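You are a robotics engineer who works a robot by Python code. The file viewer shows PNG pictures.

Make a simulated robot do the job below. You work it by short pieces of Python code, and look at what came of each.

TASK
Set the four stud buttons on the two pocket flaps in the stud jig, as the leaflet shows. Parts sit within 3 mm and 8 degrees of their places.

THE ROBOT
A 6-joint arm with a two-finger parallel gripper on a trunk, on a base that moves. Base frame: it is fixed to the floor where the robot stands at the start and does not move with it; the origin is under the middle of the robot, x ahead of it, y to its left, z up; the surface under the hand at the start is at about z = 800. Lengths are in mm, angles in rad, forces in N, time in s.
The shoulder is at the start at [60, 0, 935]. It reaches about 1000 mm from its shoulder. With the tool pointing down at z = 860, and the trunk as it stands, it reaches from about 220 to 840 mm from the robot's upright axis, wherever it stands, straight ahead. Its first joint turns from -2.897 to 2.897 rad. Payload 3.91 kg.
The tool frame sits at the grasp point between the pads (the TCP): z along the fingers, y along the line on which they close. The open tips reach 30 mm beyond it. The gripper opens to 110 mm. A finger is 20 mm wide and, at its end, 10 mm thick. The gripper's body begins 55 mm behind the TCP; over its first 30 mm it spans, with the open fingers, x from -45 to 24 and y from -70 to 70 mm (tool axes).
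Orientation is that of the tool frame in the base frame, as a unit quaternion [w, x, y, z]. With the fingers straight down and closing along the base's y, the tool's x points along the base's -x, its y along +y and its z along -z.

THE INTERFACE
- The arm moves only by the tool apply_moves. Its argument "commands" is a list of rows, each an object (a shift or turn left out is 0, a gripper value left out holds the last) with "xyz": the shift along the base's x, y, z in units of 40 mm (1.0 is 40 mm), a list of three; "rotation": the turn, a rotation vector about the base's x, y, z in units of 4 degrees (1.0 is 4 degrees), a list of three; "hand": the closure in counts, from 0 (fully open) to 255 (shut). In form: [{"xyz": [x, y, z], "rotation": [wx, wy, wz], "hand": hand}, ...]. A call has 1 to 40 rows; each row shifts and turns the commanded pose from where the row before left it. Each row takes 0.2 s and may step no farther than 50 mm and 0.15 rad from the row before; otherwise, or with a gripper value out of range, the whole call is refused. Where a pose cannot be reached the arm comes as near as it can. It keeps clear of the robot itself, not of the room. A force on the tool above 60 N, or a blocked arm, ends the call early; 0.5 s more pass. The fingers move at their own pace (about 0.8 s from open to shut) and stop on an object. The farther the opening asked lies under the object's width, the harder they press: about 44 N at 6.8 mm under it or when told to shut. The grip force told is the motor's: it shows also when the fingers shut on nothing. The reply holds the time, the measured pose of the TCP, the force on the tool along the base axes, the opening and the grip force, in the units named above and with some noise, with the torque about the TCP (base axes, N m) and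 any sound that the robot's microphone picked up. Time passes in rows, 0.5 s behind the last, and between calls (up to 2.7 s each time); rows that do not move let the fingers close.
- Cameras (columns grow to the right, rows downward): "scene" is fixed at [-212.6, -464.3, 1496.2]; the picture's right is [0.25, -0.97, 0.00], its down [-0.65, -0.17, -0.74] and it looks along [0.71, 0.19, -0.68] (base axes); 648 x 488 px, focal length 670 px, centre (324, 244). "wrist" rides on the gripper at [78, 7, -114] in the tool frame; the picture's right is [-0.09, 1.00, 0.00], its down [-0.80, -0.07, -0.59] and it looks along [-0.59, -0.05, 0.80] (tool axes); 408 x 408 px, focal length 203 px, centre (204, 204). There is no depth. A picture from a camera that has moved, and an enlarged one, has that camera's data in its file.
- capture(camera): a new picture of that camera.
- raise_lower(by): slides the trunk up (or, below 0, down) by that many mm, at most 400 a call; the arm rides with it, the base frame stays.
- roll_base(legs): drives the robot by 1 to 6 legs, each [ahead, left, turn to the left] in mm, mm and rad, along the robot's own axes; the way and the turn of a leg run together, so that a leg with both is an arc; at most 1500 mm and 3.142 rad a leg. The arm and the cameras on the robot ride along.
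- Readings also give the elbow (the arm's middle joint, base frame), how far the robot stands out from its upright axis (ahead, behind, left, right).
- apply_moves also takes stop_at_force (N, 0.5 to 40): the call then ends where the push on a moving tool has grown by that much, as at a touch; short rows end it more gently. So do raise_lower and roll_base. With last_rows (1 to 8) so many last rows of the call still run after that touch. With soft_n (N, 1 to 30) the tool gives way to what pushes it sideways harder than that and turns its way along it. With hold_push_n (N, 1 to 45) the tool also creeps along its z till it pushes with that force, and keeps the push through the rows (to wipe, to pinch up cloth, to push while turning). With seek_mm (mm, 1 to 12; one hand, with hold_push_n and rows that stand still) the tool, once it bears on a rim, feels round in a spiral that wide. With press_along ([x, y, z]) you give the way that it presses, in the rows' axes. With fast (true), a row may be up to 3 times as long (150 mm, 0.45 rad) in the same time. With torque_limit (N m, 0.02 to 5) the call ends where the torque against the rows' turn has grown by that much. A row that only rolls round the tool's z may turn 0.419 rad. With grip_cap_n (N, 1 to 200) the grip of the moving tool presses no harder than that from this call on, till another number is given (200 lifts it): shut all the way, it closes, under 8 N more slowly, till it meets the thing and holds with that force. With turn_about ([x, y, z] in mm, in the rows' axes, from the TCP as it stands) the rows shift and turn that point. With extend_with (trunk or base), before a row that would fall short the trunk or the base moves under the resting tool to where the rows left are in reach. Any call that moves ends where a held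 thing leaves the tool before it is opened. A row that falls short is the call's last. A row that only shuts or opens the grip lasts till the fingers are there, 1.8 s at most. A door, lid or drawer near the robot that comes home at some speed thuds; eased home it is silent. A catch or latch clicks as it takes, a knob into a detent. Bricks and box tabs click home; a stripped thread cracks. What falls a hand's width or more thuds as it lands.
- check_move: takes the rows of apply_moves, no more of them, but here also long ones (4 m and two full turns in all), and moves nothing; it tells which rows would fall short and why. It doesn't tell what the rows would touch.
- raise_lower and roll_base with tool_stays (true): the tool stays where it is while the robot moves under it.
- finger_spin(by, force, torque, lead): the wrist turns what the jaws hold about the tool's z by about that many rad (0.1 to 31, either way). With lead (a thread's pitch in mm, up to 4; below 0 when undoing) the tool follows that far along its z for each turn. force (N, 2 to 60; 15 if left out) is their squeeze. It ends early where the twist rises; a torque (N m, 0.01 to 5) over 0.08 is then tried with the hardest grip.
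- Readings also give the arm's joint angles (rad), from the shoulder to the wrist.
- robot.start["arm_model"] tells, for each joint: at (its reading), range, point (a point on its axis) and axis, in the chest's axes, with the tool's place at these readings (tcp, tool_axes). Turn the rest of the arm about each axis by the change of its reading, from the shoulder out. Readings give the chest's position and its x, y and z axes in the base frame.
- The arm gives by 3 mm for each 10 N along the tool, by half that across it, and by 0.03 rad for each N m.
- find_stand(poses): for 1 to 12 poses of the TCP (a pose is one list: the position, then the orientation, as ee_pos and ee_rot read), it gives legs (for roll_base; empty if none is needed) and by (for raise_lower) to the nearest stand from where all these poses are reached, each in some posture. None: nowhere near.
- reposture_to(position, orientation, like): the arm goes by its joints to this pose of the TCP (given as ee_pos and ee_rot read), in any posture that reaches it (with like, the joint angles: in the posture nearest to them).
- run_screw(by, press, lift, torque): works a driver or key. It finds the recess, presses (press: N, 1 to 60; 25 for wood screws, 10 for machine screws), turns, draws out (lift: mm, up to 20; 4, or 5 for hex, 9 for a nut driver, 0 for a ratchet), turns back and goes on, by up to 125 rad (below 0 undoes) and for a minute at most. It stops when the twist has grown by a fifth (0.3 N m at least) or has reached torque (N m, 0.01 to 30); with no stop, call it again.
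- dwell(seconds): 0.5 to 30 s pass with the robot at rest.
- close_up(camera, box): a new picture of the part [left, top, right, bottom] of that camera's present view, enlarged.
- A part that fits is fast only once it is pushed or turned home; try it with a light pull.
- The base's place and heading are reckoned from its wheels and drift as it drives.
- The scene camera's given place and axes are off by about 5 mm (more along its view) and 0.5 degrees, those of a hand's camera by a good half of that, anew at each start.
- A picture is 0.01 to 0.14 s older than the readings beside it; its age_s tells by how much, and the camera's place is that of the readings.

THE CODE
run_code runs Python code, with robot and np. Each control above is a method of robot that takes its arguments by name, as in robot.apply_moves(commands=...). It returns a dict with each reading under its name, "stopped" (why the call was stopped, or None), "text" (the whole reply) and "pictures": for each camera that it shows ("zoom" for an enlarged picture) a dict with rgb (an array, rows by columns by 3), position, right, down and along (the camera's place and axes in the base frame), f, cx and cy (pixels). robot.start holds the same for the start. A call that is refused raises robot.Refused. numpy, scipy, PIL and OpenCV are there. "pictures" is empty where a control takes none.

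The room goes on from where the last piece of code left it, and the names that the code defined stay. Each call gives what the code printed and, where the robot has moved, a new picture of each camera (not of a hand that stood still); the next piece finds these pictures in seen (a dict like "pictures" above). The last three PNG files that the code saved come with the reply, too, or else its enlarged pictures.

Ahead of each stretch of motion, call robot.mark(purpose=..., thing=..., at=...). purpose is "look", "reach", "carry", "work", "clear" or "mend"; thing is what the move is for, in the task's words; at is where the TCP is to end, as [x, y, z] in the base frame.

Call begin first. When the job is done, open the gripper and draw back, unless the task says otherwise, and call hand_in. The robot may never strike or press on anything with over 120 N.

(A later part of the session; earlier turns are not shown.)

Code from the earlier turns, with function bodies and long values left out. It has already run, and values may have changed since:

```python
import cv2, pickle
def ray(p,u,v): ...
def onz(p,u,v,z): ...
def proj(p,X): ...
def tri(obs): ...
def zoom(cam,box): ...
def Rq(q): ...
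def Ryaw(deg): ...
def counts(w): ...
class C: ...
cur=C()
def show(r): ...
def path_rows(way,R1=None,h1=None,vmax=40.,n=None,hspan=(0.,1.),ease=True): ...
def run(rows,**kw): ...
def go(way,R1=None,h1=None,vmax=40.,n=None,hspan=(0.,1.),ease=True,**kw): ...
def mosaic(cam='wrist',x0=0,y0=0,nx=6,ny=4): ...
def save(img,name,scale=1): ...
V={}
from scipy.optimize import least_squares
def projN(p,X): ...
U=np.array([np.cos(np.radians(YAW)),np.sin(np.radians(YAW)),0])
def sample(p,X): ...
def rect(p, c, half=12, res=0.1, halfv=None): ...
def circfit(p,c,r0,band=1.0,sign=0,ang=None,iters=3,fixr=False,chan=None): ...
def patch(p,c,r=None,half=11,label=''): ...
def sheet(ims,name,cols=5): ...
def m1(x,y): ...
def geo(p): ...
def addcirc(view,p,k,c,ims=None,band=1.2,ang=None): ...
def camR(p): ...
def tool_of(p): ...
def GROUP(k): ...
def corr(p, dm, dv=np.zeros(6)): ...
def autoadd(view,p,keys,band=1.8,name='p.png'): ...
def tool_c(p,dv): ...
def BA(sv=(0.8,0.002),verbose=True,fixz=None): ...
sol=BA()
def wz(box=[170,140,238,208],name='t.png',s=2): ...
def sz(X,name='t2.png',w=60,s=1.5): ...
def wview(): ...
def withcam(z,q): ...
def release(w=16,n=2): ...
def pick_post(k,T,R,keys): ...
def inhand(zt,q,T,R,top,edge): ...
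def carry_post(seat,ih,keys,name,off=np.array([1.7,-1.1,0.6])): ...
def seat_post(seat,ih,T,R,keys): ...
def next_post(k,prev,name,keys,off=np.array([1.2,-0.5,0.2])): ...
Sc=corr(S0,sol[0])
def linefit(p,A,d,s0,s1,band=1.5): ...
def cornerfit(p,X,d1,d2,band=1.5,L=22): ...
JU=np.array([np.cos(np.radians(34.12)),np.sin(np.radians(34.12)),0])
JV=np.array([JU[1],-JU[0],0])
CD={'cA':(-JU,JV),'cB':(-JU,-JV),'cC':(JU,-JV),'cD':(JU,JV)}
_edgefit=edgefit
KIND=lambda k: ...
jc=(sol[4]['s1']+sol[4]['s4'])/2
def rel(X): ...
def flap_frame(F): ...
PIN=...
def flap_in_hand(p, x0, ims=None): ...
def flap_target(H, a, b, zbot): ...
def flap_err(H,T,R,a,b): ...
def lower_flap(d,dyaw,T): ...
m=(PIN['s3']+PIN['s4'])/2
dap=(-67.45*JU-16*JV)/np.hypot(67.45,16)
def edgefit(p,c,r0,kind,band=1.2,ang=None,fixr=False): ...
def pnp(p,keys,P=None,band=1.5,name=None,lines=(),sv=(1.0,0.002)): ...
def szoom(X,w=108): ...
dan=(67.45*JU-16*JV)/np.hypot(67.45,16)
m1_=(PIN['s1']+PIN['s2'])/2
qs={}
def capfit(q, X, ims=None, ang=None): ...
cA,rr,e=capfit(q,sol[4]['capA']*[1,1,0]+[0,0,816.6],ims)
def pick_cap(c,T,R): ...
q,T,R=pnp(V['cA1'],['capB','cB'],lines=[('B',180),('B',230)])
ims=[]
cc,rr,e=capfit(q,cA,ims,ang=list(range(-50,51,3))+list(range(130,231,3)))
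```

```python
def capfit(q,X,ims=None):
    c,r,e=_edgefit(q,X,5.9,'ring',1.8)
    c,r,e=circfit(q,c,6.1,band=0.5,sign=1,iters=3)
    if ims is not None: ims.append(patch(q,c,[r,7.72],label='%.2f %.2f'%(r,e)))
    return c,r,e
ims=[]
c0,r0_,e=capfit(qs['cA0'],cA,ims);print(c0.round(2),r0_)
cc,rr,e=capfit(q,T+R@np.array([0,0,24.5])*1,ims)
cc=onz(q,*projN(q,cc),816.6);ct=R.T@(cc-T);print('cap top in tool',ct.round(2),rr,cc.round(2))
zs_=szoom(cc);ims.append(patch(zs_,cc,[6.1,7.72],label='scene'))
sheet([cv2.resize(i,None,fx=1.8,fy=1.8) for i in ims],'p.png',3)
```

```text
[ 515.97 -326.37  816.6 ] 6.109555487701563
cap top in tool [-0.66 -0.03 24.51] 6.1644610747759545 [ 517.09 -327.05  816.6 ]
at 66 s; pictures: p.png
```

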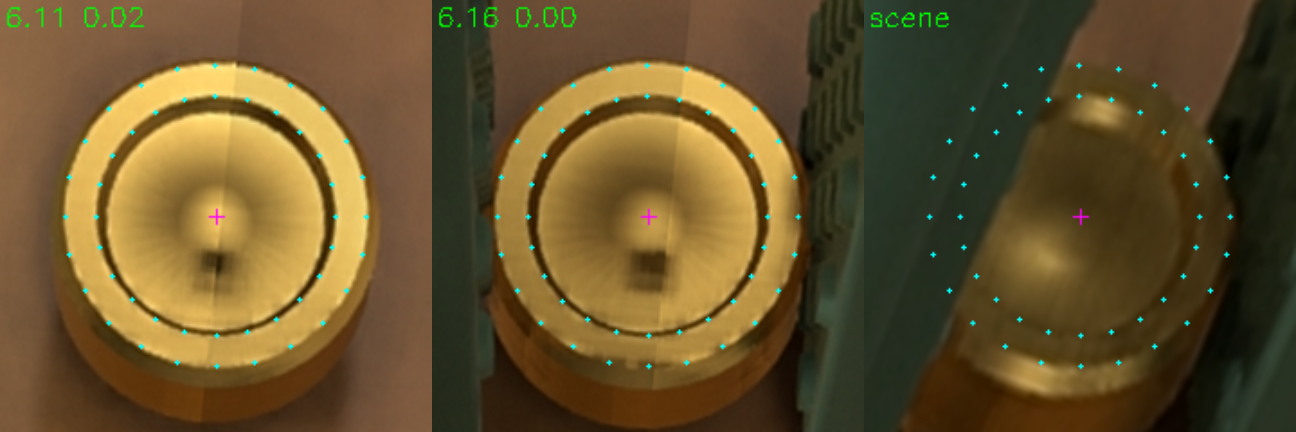

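```python
qs['w2']=pnp(V['w2'],['s2','s3','postA','F1h2','F2h1'])[0]
qs['w3']=pnp(V['w3'],['s2','s3','postA','F1h2','F2h1'])[0]
qs['w1']=pnp(V['w1'],['s2','s3','postA','postB','F1h2','F2h1'])[0]
qs['cA0']=pnp(V['cA0'],['cA','cB'],lines=[('B',170),('B',230),('A',245)])[0]
for k,vs in {'capA':['w1','w5','cA0'],'capB':['w1','w5','cA0','f1a','f1c'],'capC':['w1','w2','w3'],'capD':['w1','w2','w3']}.items():
    X=sol[4][k]*[1,1,0]+[0,0,816.6];ob=[]
    for v in vs:
        c_,r_,e_=capfit(qs[v],X);print(k,v,c_.round(2),round(r_,3),round(e_,3))
        if e_<0.05 and abs(r_-6.11)<0.1: ob.append((qs[v],*projN(qs[v],c_)))
    if len(ob)>1: print('  tri',*[np.round(a,2) for a in tri(ob)])
```

```text
pnp [('s2', [-0.0, -0.1]), ('s3', [0.0, 0.1]), ('postA', [0.1, -0.1]), ('F1h2', [-0.0, 0.1]), ('F2h1', [-0.1, 0.0])] [] dv [ 0.0703  0.0962 -0.079  -0.0008 -0.      0.0005]
TCP [ 413.2  -378.93  871.47] tip [ 413.02 -378.88  841.47] z [-0.006   0.0015 -1.    ] yaw 34.24 cmd-true [105.33  51.12 -31.83]
pnp [('s2', [-0.1, -0.1]), ('s3', [0.0, 0.0]), ('postA', [0.1, -0.0]), ('F1h2', [0.0, 0.1]), ('F2h1', [-0.0, -0.1])] [] dv [-1.4048  0.1633  0.1401 -0.0009  0.0002 -0.0001]
TCP [ 414.15 -377.3   839.42] tip [ 414.1  -377.24  809.42] z [-0.0014  0.002  -1.    ] yaw 34.25 cmd-true [104.38  49.49   0.22]
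pnp [('s2', [0.1, 0.2]), ('s3', [-0.1, -0.1]), ('postA', [-0.1, 0.1]), ('postB', [0.0, -0.0]), ('F1h2', [-0.0, -0.0]), ('F2h1', [0.1, -0.1])] [] dv [ 0.7781  0.137   0.7268  0.001  -0.0012 -0.001 ]
TCP [ 383.75 -363.25  964.66] tip [ 383.75 -363.15  934.66] z [ 0.0002  0.0032 -1.    ] yaw 34.20 cmd-true [ 134.78   35.43 -125.03]
pnp [('cA', [-0.1, -0.7]), ('cB', [-0.3, 0.6])] [0.04, -0.0, 0.0] dv [-0.6351  0.0843 -0.0446 -0.0058 -0.0002  0.0006]
TCP [ 515.89 -325.54  852.7 ] tip [ 515.71 -325.42  822.7 ] z [-0.006  0.004 -1.   ] yaw 34.26 cmd-true [  2.64  -2.27 -13.07]
capA w1 [ 516.   -326.22  816.6 ] 6.166 0.039
capA w5 [ 516.07 -325.96  816.6 ] 6.158 0.02
capA cA0 [ 516.08 -326.03  816.6 ] 6.092 0.002
  tri [ 516.21 -326.04  816.38] [0.11 0.07 0.08]
capB w1 [ 448.96 -367.94  816.6 ] 6.116 0.018
capB w5 [ 449.01 -367.73  816.6 ] 6.145 0.001
capB cA0 [ 449.36 -367.61  816.6 ] 6.091 0.0
capB f1a [ 449.25 -368.02  816.6 ] 6.146 0.001
capB f1c [ 449.06 -367.96  816.6 ] 6.163 0.02
  tri [ 449.24 -367.87  816.29] [0.11 0.07 0.28 0.03 0.19]
capC w1 [ 393.9  -412.78  816.6 ] 6.083 0.018
capC w2 [ 393.89 -412.96  816.6 ] 6.055 0.043
capC w3 [ 393.66 -413.17  816.6 ] 5.809 0.06
  tri [ 394.58 -412.89  814.24] [0.03 0.03]
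capD w1 [ 423.12 -438.83  816.6 ] 6.124 0.019
capD w2 [ 423.1  -438.85  816.6 ] 6.131 0.0
capD w3 [ 423.08 -438.84  816.6 ] 6.14 0.001
  tri [ 423.2  -438.87  816.38] [0.01 0.01 0.01]
at 66 s; pictures: none, as the robot has not moved
```

```python
ZC=816.37
for k,xy in {'capA':(516.2,-326.05),'capB':(449.2,-367.87),'capC':(393.97,-412.88),'capD':(423.2,-438.87)}.items(): sol[4][k]=np.r_[xy,ZC]
for k in ['s1','s2','s3','s4']: sol[4]['t'+k[1]]=PIN[k]+[0,0,8.5]
def capfit(q,X,ims=None,band=1.8):
    c,r,e=_edgefit(q,X,5.9,'ring',band)
    c,r,e=circfit(q,c,6.13,band=0.45,sign=1,iters=3)
    if ims is not None: ims.append(patch(q,c,[r,7.72],label='%.2f %.2f'%(r,e)))
    return c,r,e
def edgefit(p,c,r0,kind,band=1.2,ang=None,fixr=False):
    if isinstance(kind,tuple):
        X,e=cornerfit(p,np.array(c,float),*kind,band=band,L=7.5);return X,r0,e
    if kind=='ring': return capfit(p,c,band=max(band,1.0))
    return _edgefit(p,c,r0,kind,band,ang,fixr)
import inspect
def pnp(p,keys,P=None,band=1.5,name=None,lines=(),sv=(1.0,0.002),extra=()):
    P=sol[4] if P is None else P
    dv=np.zeros(6)
    for it in range(2):
        q=corr(p,sol[1],dv);ob=list(extra);ims=[];lo=[]
        for k in keys:
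            kind,r0=KIND(k)
            if kind=='seat': r0=8.1
            if kind=='ring': r0=6.13
            c,r,e=edgefit(q,P[k],r0,kind,band if it==0 else 0.8)
            ims.append(patch(q,c,r,label='%s %.2f %.2f'%(k,r,e)))
            if e<0.07 and abs(r-r0)<(0.15 if kind=='ring' else 0.45): ob.append((k,projN(q,c)))
        for side,u in lines:
            vv=48.97 if side=='B' else -40.99
            A=jc+(u-jc@U)*JU+vv*JV
            a,dd,e=linefit(q,A,JU,-5,5,band if it==0 else 0.5)
            ims.append(patch(q,a,0.5,label='%s%d %.2f'%(side,u,e)))
            if e<0.06: lo.append((vv,projN(q,a)))
        def f(x):
            q=corr(p,sol[1],x)
            o=[(projN(q,P[k])-uv)/(0.6 if k.startswith('cap') else 1.5 if k[0] in 'GH' else 0.6) for k,uv in ob]
            o.append(np.array([((onz(q,*uv,jc[2])-jc)@JV-vv)/0.07 for vv,uv in lo]))
            return np.r_[np.concatenate(o),x/np.r_[[sv[0]]*3,[sv[1]]*3]]
        s=least_squares(f,dv,x_scale='jac',loss='soft_l1',f_scale=2.);dv=s.x
    q=corr(p,sol[1],dv);T,R=tool_c(p,dv)
    print('pnp',[(k,(projN(q,P[k])-uv).round(1).tolist()) for k,uv in ob],[round(float((onz(q,*uv,jc[2])-jc)@JV-vv),2) for vv,uv in lo],'dv',dv.round(4))
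    tip=T+30*R[:,2]
    print('TCP',T.round(2),'tip',tip.round(2),'z',R[:,2].round(4),'yaw %.2f'%np.degrees(np.arctan2(-R[1,0],-R[0,0])),'cmd-true',(cur.p-T).round(2))
    if name: sheet(ims,name,min(6,len(ims)))
    return q,T,R
q,T,R=pnp(V['cA1'],['capB','cB','cA'],lines=[('B',180),('B',230)],name='p2.png')
def cap_in_hand(q,T,R,zt=None,ims=None):
    X=T+R@np.array([0,0,T[2]-ZC if zt is None else zt])
    cc,rr,e=capfit(q,X,ims);ct=R.T@(cc-T);print('cap top in tool',ct.round(2),'r %.3f e %.3f'%(rr,e),cc.round(2))
    return ct,cc
ims=[];ct,cc=cap_in_hand(q,T,R,ims=ims);ims.append(patch(zs_,cc,[6.13,7.72],label='scene'))
sheet([cv2.resize(i,None,fx=1.8,fy=1.8) for i in ims],'p.png',2)
```

```text
pnp [('capB', [0.3, -0.1]), ('cB', [-0.3, 1.0]), ('cA', [0.1, -0.7])] [-0.01, -0.02] dv [-0.0952  0.124   0.2878 -0.001  -0.0018  0.0007]
TCP [ 516.6  -327.38  840.87] tip [ 516.61 -327.11  810.87] z [ 0.0005  0.009  -1.    ] yaw 34.21 cmd-true [ 1.93 -0.43 -1.24]
cap top in tool [-0.66 -0.02 24.5 ] r 6.163 e 0.001 [ 517.17 -326.8   816.37]
at 66 s; pictures: p2.png, p.png
```

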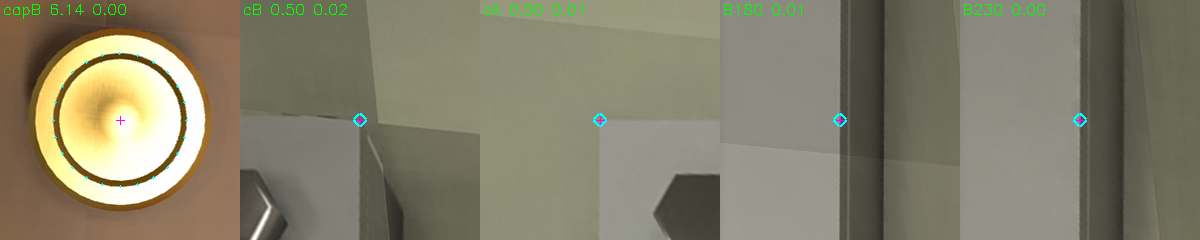

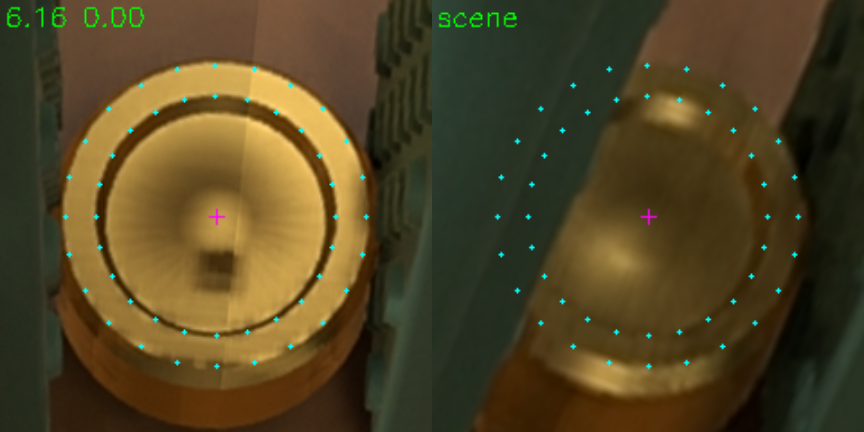

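```python
def cap_bottom(ct,Rpick):
    dn=Rpick.T@np.array([0,0,-1.]);dn[1]=0
    return ct+10.7*dn
def carry_cap(seat,cb,name,off):
    X=PIN[seat]-cur.R@cb;X[2]=820.3+3.5+cb[2]
    robot.mark(purpose='carry',thing=name,at=[round(X[0],1),round(X[1],1),round(813.9+cb[2],1)])
    tgt=X+off
    return go([cur.p+[0,0,40],tgt+[0,0,20],tgt],vmax=34)
ct=np.array([-0.55,-0.02,24.3]);cb=cap_bottom(ct,R);print(cb)
r=carry_cap('s1',cb,'first stud cap',np.array([2.0,-1.2,-1.0]))
V['cA2']=wview();q,T,R=pnp(V['cA2'],['capB','cB','cA'],lines=[('B',150),('B',220),('A',150),('A',220)],name='p2.png')
ims=[];c2,_=cap_in_hand(q,T,R,ct[2],ims)
print('pin - cap',(PIN['s1']+[0,0,8.5]-(T+R@cb)).round(2))
ims.append(patch(q,sol[4]['t2'],[1,2],half=5,label='pin s2'));ims.append(patch(q,PIN['s2']+[0,0,2],[2.66],half=5,label='hole s2'))
sheet([cv2.resize(i,None,fx=1.5,fy=1.5) for i in ims],'p.png',3)
zt2=sz(PIN['s1']+[0,0,12])
```

```text
[-0.49136846 -0.02       34.99956416]
t 67.4 pos [443.0, -252.2, 858.8] cmd [ 444.7 -252.4  857.8] yaw 34.19 z-axis [-0.001   0.0101 -0.9999] F [0.1, 0.6, -0.4] M [-0.04, 0.02, 0.01] open 16.0 grip 44.4 stopped None
pnp [('capB', [-0.2, 0.1])] [0.02, 0.01, 0.01, -0.01] dv [ 0.5432  0.0282  1.9899 -0.001  -0.0008 -0.0002]
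TCP [ 442.33 -251.05  859.29] tip [ 442.3  -250.75  829.3 ] z [-0.0012  0.01   -0.9999] yaw 34.23 cmd-true [ 2.34 -1.31 -1.49]
cap top in tool [-0.55  0.   24.3 ] r 6.153 e 0.019 [ 442.76 -250.49  835.  ]
pin - cap [ 0.39 -0.46 -3.97]
at 67 s; pictures: scene, wrist, p2.png, p.png, t2.png
```

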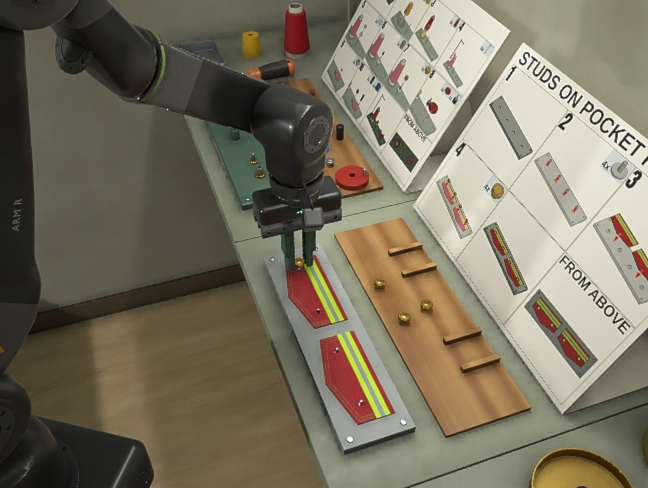

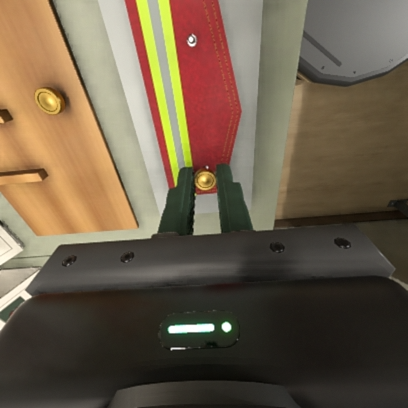

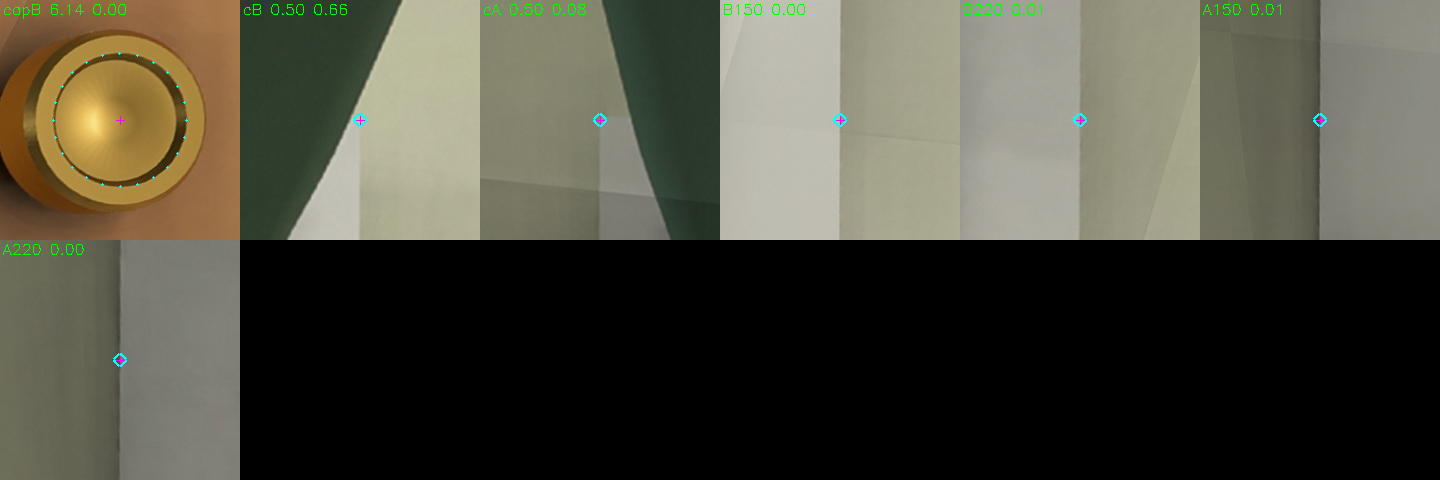

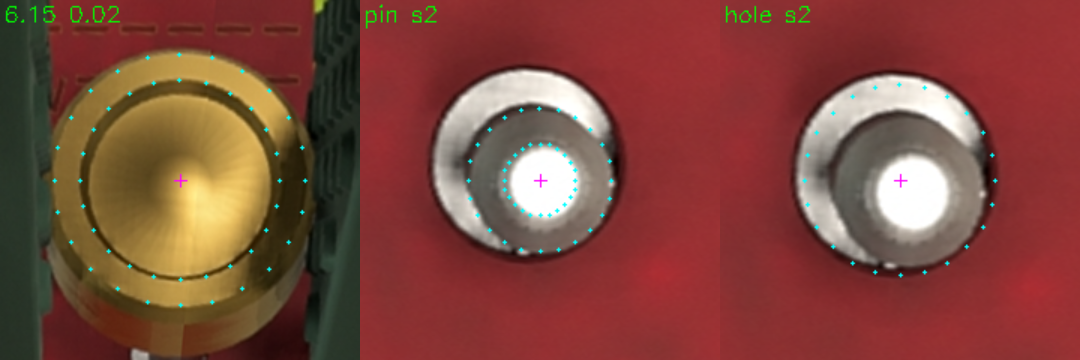

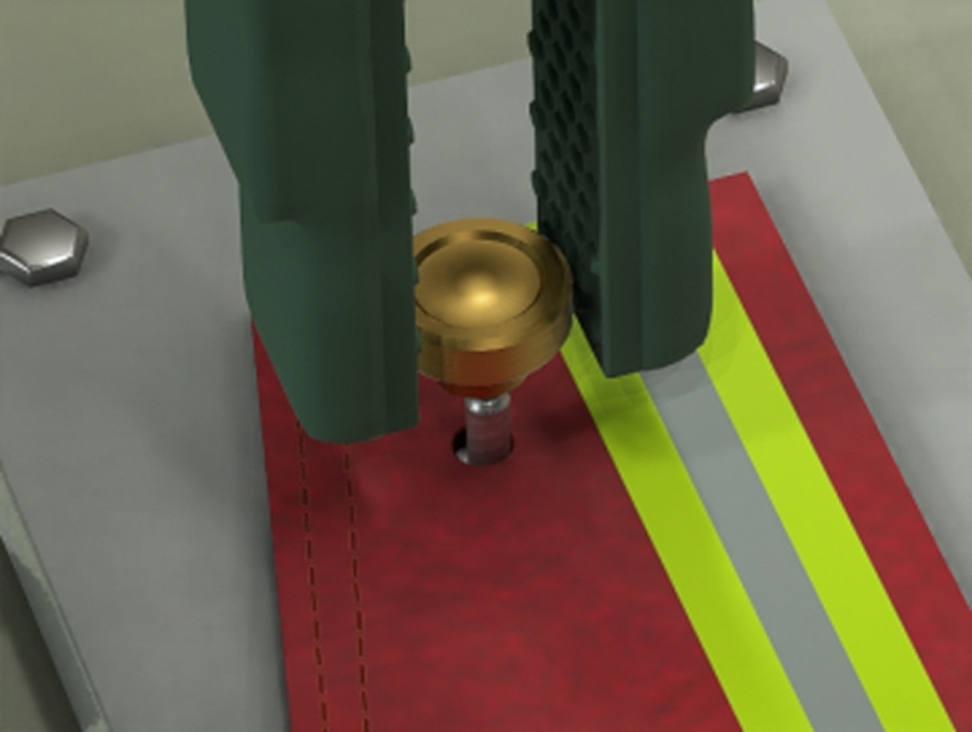

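```python
d=PIN['s1']-(T+R@cb)+np.array([0.05,-0.05,0])
fz=[-1.0,-1.5,-1.8,-1.8,-1.8,-1.6,-1.4,-1.0];fx=[.6,.4,0,0,0,0,0,0]
rows=[{'xyz':[d[0]*a/40,d[1]*a/40,b/40]} for a,b in zip(fx,fz)]
r=run(rows,stop_at_force=10)
V['cA3']=wview();q,T,R=pnp(V['cA3'],['capB','cB','cA'],lines=[('B',150),('B',220),('A',150),('A',220)])
ims=[];c2,cc=cap_in_hand(q,T,R,ct[2],ims)
print('pin - cap',(PIN['s1']+[0,0,8.5]-(T+R@cb)).round(2))
zt=wz();zt2=sz(PIN['s1']+[0,0,12])
```

```text
t 69.3 pos [444.3, -252.2, 848.1] cmd [ 445.1 -252.9  845.9] yaw 34.19 z-axis [ 0.0034  0.0094 -1.    ] F [-2.1, 0.5, 5.3] M [0.0, 0.06, -0.03] open 16.0 grip 43.5 stopped None
   > heard: snap
pnp [('capB', [-0.2, 0.2]), ('cA', [-0.0, -0.2])] [0.04, -0.02, 0.01, -0.0] dv [-0.3633  0.7591  0.4722 -0.001  -0.0002 -0.0005]
TCP [ 442.49 -251.63  849.14] tip [ 442.5  -251.36  819.14] z [ 0.0004  0.0088 -1.    ] yaw 34.25 cmd-true [ 2.62 -1.24 -3.24]
cap top in tool [-0.56  0.   24.3 ] r 6.155 e 0.019 [ 442.96 -251.1   824.84]
pin - cap [0.17 0.16 6.18]
at 69 s; pictures: scene, wrist, t.png, t2.png
```

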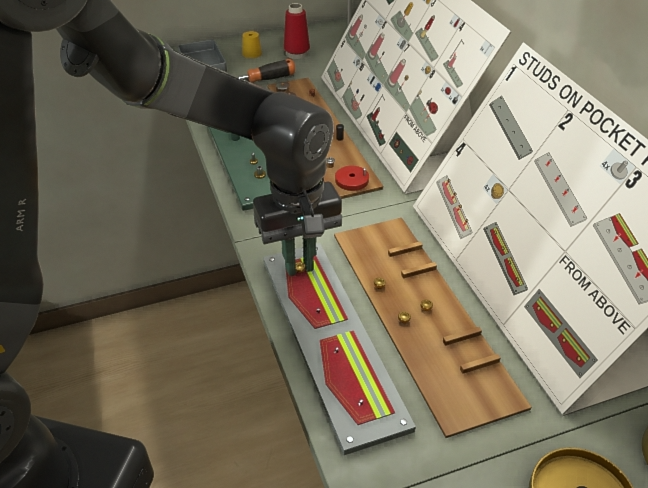

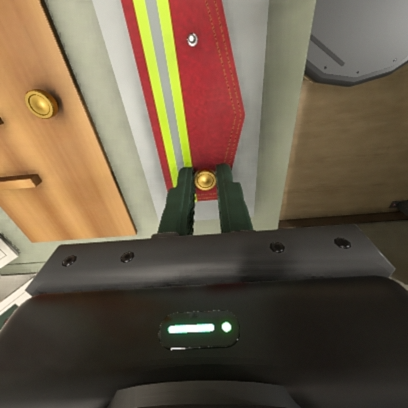

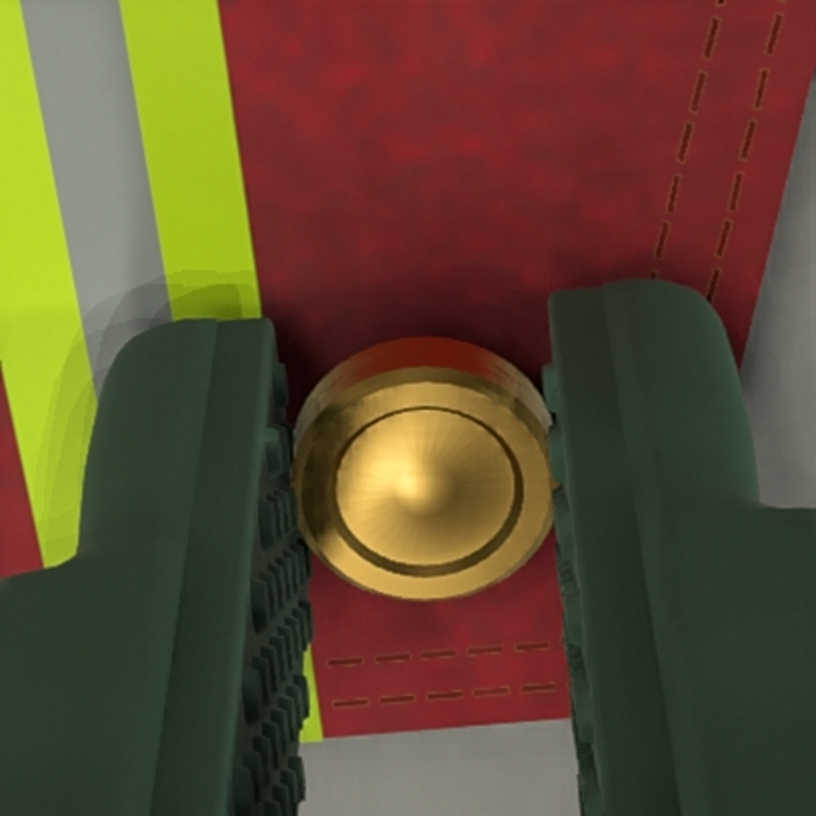

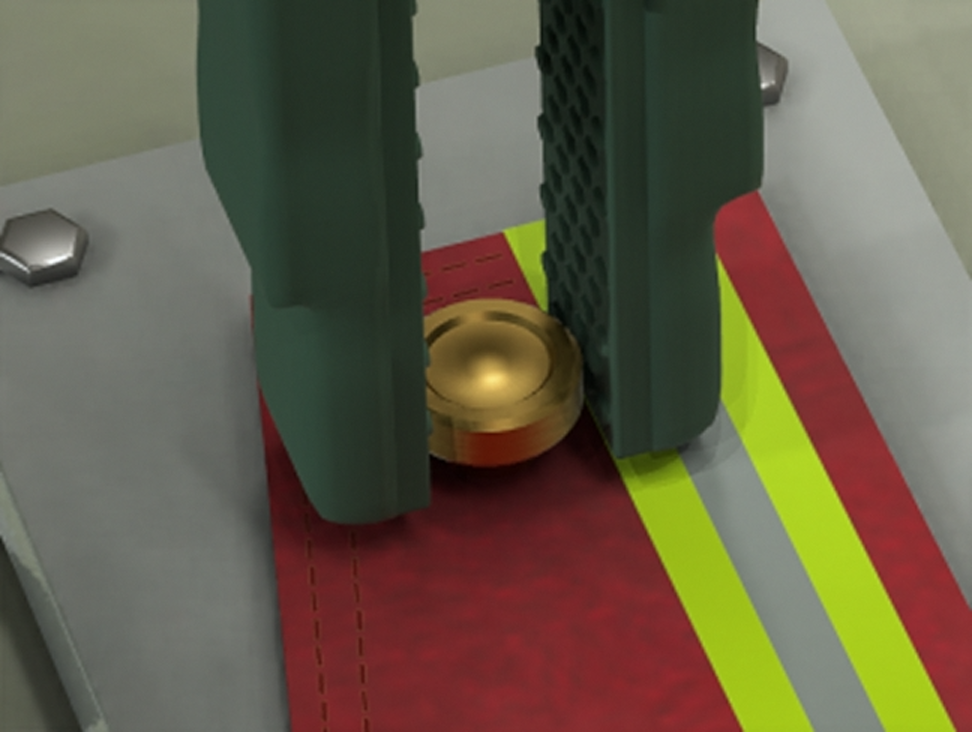

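```python
robot.mark(purpose='work',thing='first stud cap',at=[442.5,-251.6,849])
zc0=szoom(sol[4]['Ha'])
r=run([{'xyz':[-0.3/40,0,-2.2/40]},{'xyz':[-0.2/40,0,-2.2/40]},{},{}])
V['cA4']=wview();q,T,R=pnp(V['cA4'],['capB','cB','cA'],lines=[('B',150),('B',220),('A',150),('A',220)])
c2,cc=cap_in_hand(q,T,R,ct[2])
def flapstate(keys):
    for k in keys:
        z=szoom(sol[4][k]);Y,e=cornerfit(z,sol[4][k],*CD[k],L=7.5,band=1.8);D=Y-sol[4][k]
        print(k,'du %.2f dv %.2f e %.2f'%(D@JU,D@JV,e),end=' | ')
    print()
flapstate(['Hb','Hc'])
zt2=sz(PIN['s1']+[0,0,12])
```

```text
t 70.2 pos [444.3, -252.2, 848.0] cmd [ 444.6 -252.9  841.5] yaw 34.19 z-axis [ 0.0053  0.01   -0.9999] F [-0.4, -0.1, 13.6] M [0.03, -0.01, 0.04] open 16.0 grip 44.1 stopped None
   > mean force: [0.66, 0.4, 13.77]
pnp [('capB', [-0.1, 0.2]), ('cA', [-0.0, -0.4])] [0.02, -0.02, 0.02, 0.01] dv [-1.2558  0.0572  0.9188 -0.0028  0.0007  0.0015]
TCP [ 442.55 -251.55  848.59] tip [ 442.63 -251.32  818.59] z [ 0.0026  0.0076 -1.    ] yaw 34.26 cmd-true [ 2.06 -1.31 -7.09]
cap top in tool [-0.57  0.   24.3 ] r 6.159 e 0.019 [ 443.08 -251.04  824.29]
Hb du -1.15 dv -0.00 e 0.42 | Hc du -1.68 dv -0.04 e 0.00 |
at 70 s; pictures: scene, wrist, t2.png
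```

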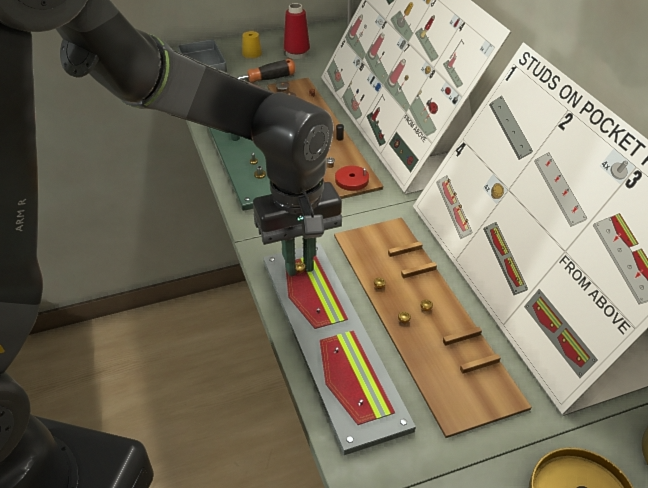

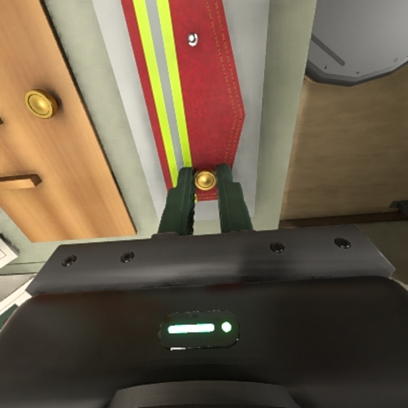

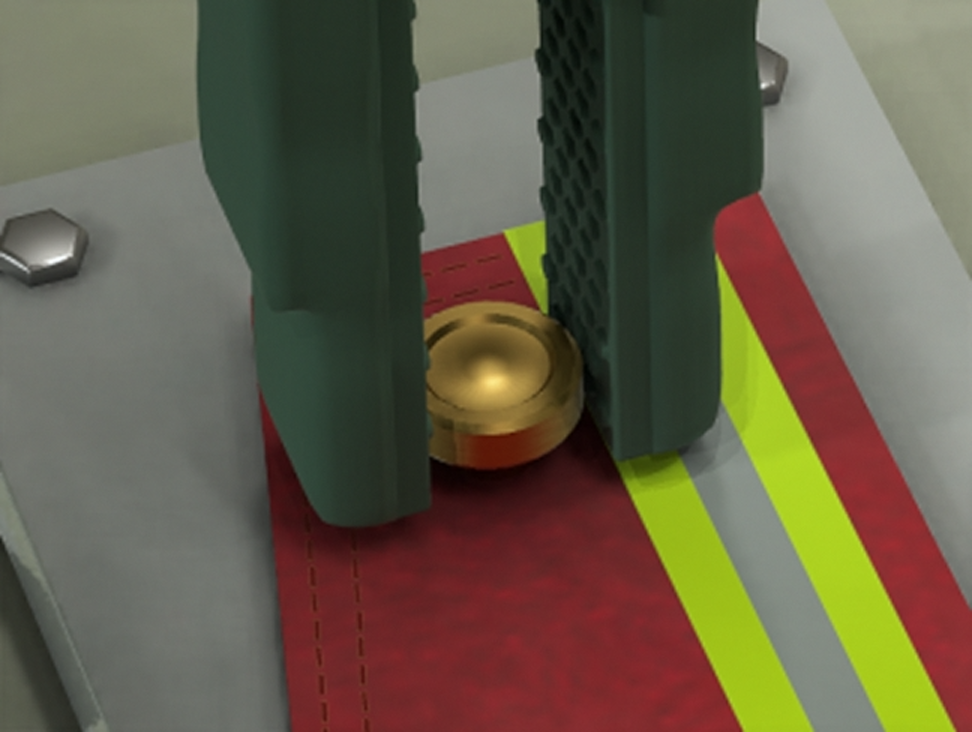

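```python
def compare(a,b,name='p.png'):
    A=a['rgb'];B=b['rgb']
    D=np.stack([A.mean(2),B.mean(2),B.mean(2)],2).astype(np.uint8)
    save(np.hstack([B,D]),name)
zA=szoom(PIN['s1']+[0,0,4],w=70)
r=run([{'xyz':[0,0,3.5/40]},{'xyz':[0,0,3.2/40]},{'xyz':[0,0,1.6/40]},{},{}])
zB=szoom(PIN['s1']+[0,0,4],w=70);compare(zA,zB)
V['cA5']=wview();q,T,R=pnp(V['cA5'],['capB','cB','cA'],lines=[('B',150),('B',220),('A',150),('A',220)])
c2,cc=cap_in_hand(q,T,R,ct[2])
zt=wz()
```

```text
t 71.3 pos [443.2, -253.0, 850.4] cmd [ 444.6 -252.9  849.8] yaw 34.19 z-axis [ 0.0009  0.0107 -0.9999] F [0.4, -0.3, -0.7] M [0.01, -0.01, -0.02] open 16.0 grip 43.7 stopped None
   > mean force: [-0.4, 0.19, -0.22]
pnp [('capB', [-0.2, 0.1]), ('cA', [0.0, -0.1])] [0.02, 0.0, -0.0, 0.0] dv [-1.1306 -0.5792  1.0379 -0.0018  0.0001  0.0006]
TCP [ 442.8  -252.19  851.  ] tip [ 442.75 -251.89  821.  ] z [-0.0018  0.0098 -1.    ] yaw 34.22 cmd-true [ 1.81 -0.68 -1.2 ]
cap top in tool [-0.56  0.   24.3 ] r 6.153 e 0.020 [ 443.23 -251.63  826.7 ]
at 71 s; pictures: scene, wrist, p.png, t.png
```

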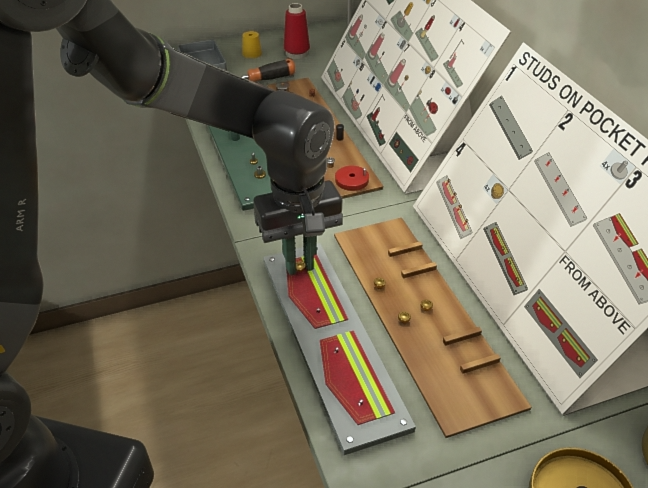

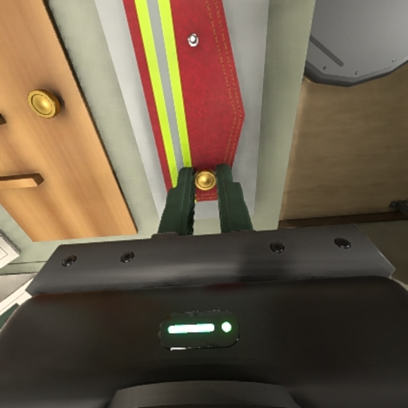

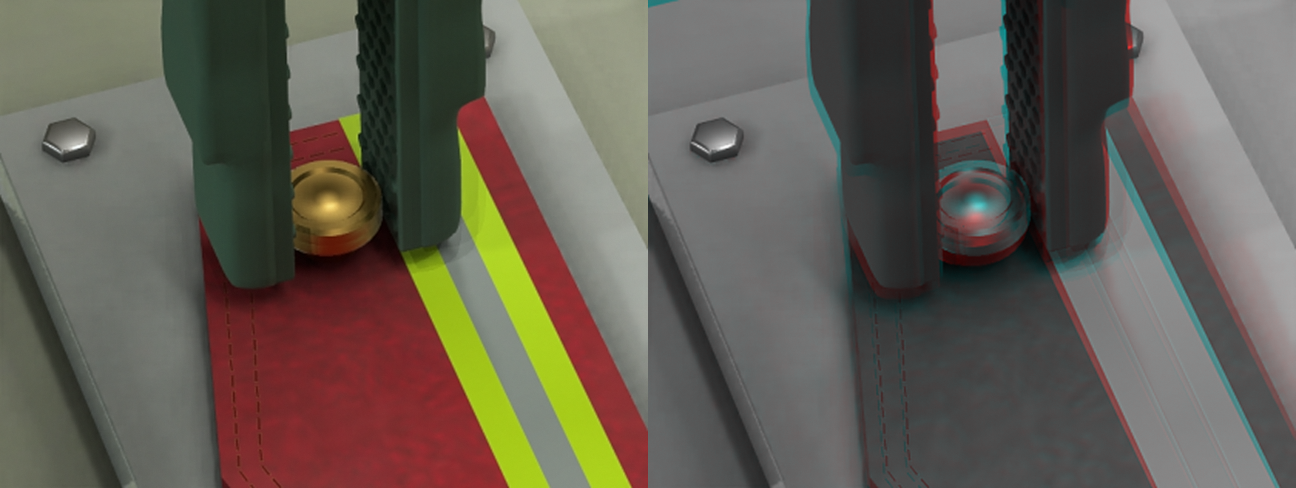

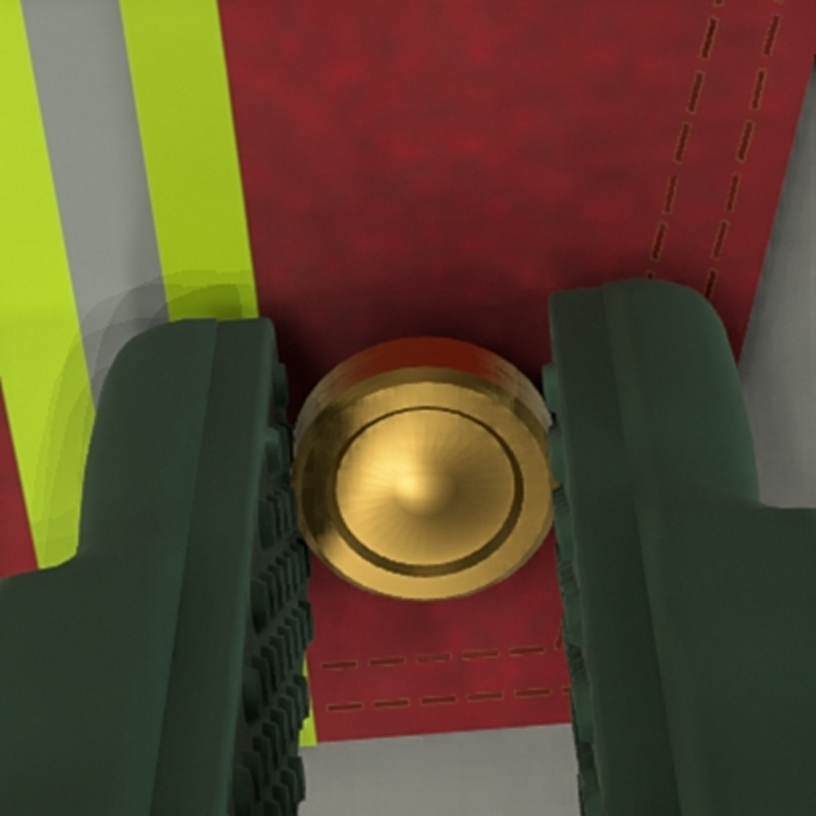

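```python
r=run([{'xyz':[-0.1/40,0.45/40,-1.4/40]},{'xyz':[0,0,-1.4/40]},{'xyz':[0,0,-0.9/40]},{}])
V['cA6']=wview();q,T,R=pnp(V['cA6'],['capB','cB','cA'],lines=[('B',150),('B',220),('A',150),('A',220)])
c2,cc=cap_in_hand(q,T,R,ct[2]);print((cc-sol[4]['s1']).round(2))
zB=szoom(PIN['s1']+[0,0,4],w=70);compare(zA,zB)
```

```text
t 72.2 pos [442.9, -252.3, 848.3] cmd [ 444.5 -252.4  846.1] yaw 34.08 z-axis [ 0.0034  0.0094 -0.9999] F [1.0, -0.3, 3.9] M [-0.02, 0.0, 0.02] open 16.0 grip 44.2 stopped None
pnp [('capB', [-0.1, 0.1])] [-0.0, 0.02, 0.01, -0.01] dv [ 0.005   0.6265  0.1828 -0.0002  0.0001  0.0005]
TCP [ 441.87 -251.35  848.88] tip [ 441.93 -251.07  818.88] z [ 0.002   0.0092 -1.    ] yaw 34.22 cmd-true [ 2.64 -1.07 -2.78]
cap top in tool [-0.56 -0.01 24.3 ] r 6.158 e 0.019 [ 442.39 -250.82  824.58]
[-0.31  0.03 12.75]
at 72 s; pictures: scene, wrist, p.png
```

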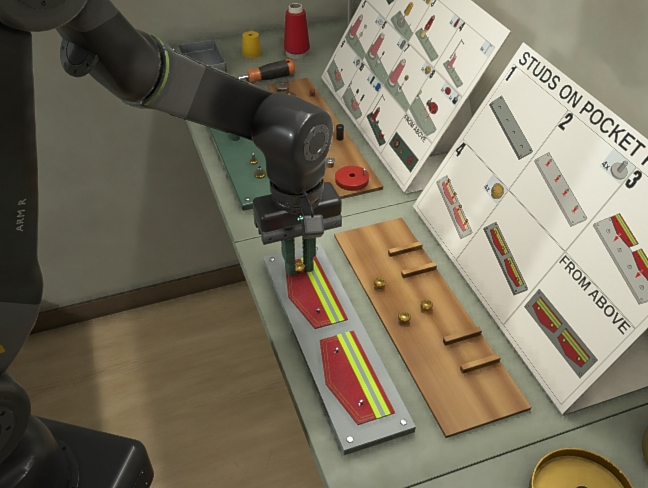

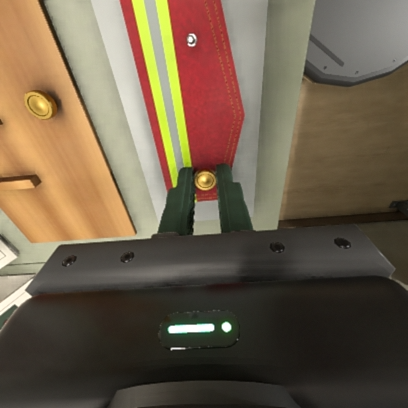

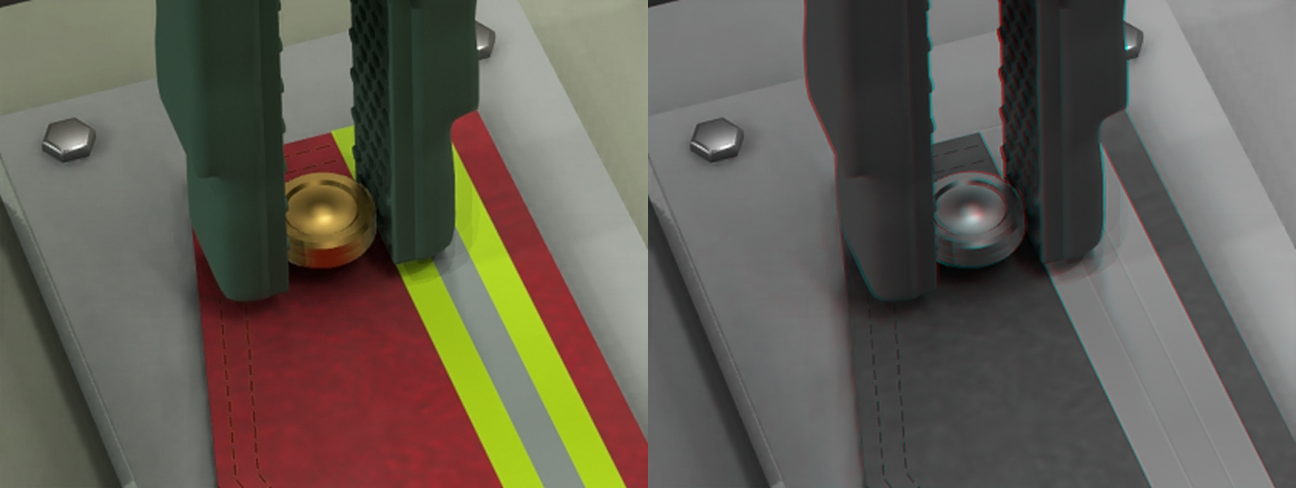

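```python
def next_cap(k,prev,name,off=np.array([1.9,-0.8,-1.0])):
    robot.mark(purpose='clear',thing=prev,at=(cur.p-[2,-1,-3.5]).round(1).tolist())
    run([{'xyz':[0,0,1.2/40],'hand':counts(28)},{}])
    robot.mark(purpose='reach',thing=name,at=np.r_[sol[4][k][:2],840].round(1).tolist())
    tgt=np.r_[sol[4][k][:2],853]+off
    return go([cur.p+[0,0,40],tgt+[0,0,30],tgt],vmax=38)
r=next_cap('capB','first stud cap','second stud cap')
V['cB0']=wview();q,T,R=pnp(V['cB0'],['capB','capC','capD'],lines=[('B',100),('B',170),('A',150)],name='p.png')
zt=wz();zt2=sz((PIN['s1']+PIN['s2'])/2,w=130)
```

```text
t 73.1 pos [441.8, -251.4, 848.2] cmd [ 444.5 -252.4  847.3] yaw 34.08 z-axis [ 0.0034  0.0094 -0.9999] F [0.6, 0.3, 0.4] M [0.01, -0.02, -0.02] open 27.8 grip 0.1 stopped None
t 74.9 pos [450.8, -368.1, 852.9] cmd [ 451.1 -368.7  852. ] yaw 34.30 z-axis [ 0.0001  0.0063 -1.    ] F [-0.5, -0.7, -0.8] M [0.03, 0.0, -0.01] open 27.8 grip 0.0 stopped None
pnp [('capB', [-2.1, -1.8]), ('capC', [-1.8, 0.7]), ('capD', [0.5, -0.0])] [0.1, 0.12] dv [ 0.6826 -1.7234  0.1161  0.0017  0.0031  0.0026]
TCP [ 449.3  -367.97  854.53] tip [ 449.2  -367.71  824.53] z [-0.0033  0.0087 -1.    ] yaw 34.29 cmd-true [ 1.8  -0.7  -2.53]
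at 75 s; pictures: scene, wrist, p.png, t.png, t2.png
```

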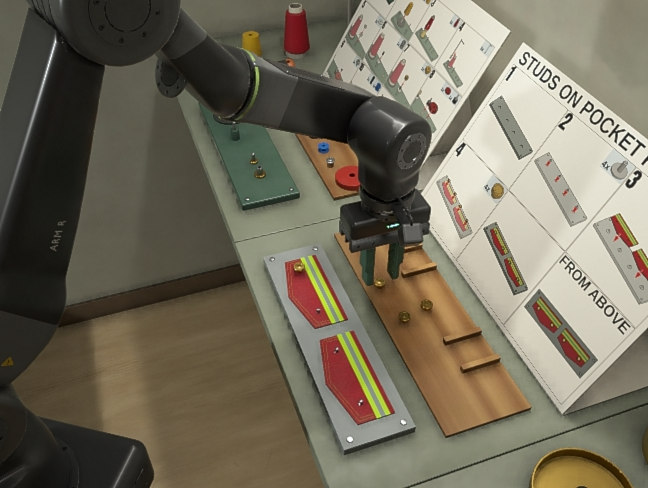

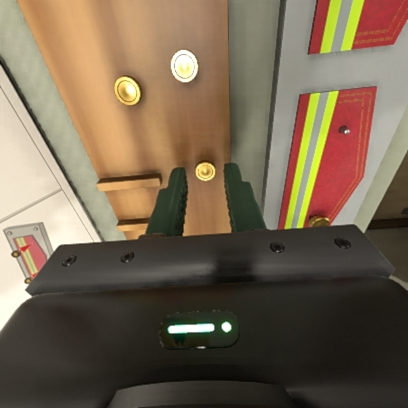

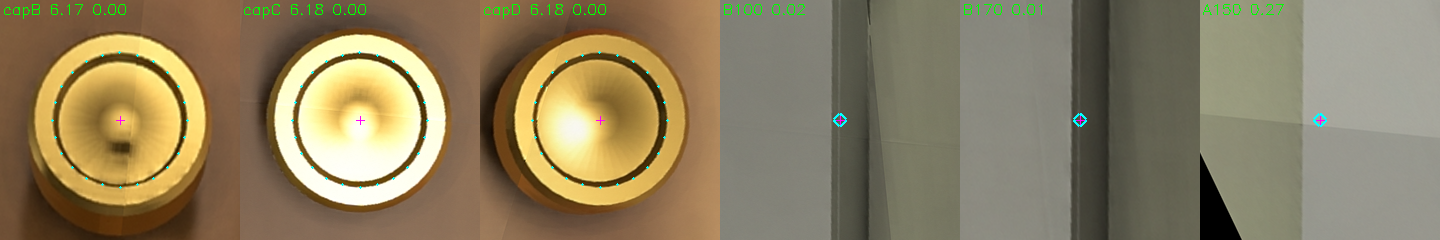

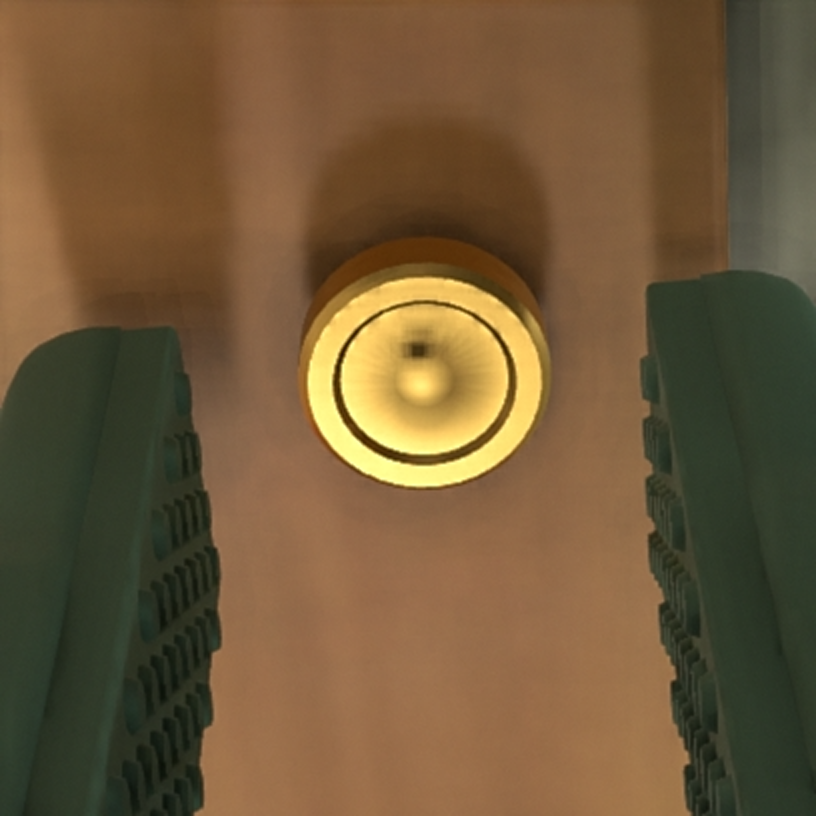

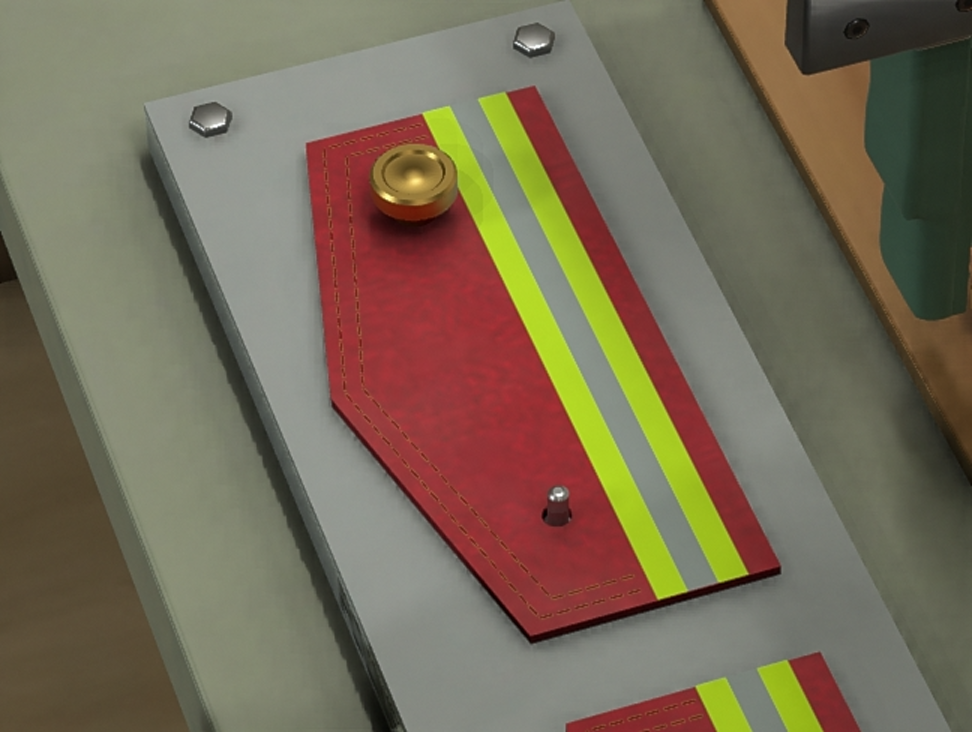

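```python
q,T,R=pnp(V['cB0'],['capB','capC','capD'],lines=[('A',150),('A',120)],name='p2.png')
ims=[];cB,rr,e=capfit(q,sol[4]['capB'],ims);print(cB.round(2),rr)
def pick_cap(c,T,R):
    tip=T+30*R[:,2];d=np.r_[c[:2],810.3]-tip
    d[2]=840.3-1.2-cur.p[2]
    print(d.round(2))
    rows=path_rows([cur.p+d],None,counts(23),n=4,hspan=(0,0.5))+[{'hand':255}]
    return run(rows,grip_cap_n=200)
r=pick_cap(cB,T,R)
V['cB1']=wview();q,T,R=pnp(V['cB1'],['capC','capD'],lines=[('A',150),('A',120)])
ct,cc=cap_in_hand(q,T,R,ims=ims);ims.append(patch(szoom(cc),cc,[6.13,7.72],label='scene'))
sheet([cv2.resize(i,None,fx=1.5,fy=1.5) for i in ims],'p.png',3)
zt=wz()
```

```text
pnp [('capB', [-0.1, 0.2]), ('capC', [-0.2, -0.2]), ('capD', [0.2, 0.0])] [0.12, -0.14] dv [ 0.0429 -1.6548 -1.0437  0.0002 -0.0029  0.0024]
TCP [ 449.35 -368.09  853.72] tip [ 449.43 -367.88  823.72] z [ 0.0027  0.0072 -1.    ] yaw 34.27 cmd-true [ 1.75 -0.58 -1.72]
[ 449.17 -367.88  816.37] 6.141287070127886
[ -0.26  -0.01 -12.9 ]
t 76.5 pos [451.3, -368.9, 839.1] cmd [ 450.8 -368.7  839.1] yaw 34.08 z-axis [-0.001   0.0101 -0.9999] F [0.0, -0.3, -0.2] M [-0.02, 0.0, 0.0] open 15.8 grip 44.0 stopped None
pnp [('capC', [0.7, -0.3]), ('capD', [-0.5, 0.5])] [-0.03] dv [ 0.0068  0.9473 -1.119  -0.0049 -0.0023  0.0004]
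TCP [ 449.25 -367.94  838.99] tip [ 449.29 -367.85  808.99] z [ 0.0013  0.0032 -1.    ] yaw 34.28 cmd-true [ 1.59 -0.73  0.11]
cap top in tool [ 0.44  0.12 22.62] r 6.105 e 0.018 [ 448.85 -368.02  816.37]
at 77 s; pictures: scene, wrist, p2.png, p.png, t.png
```

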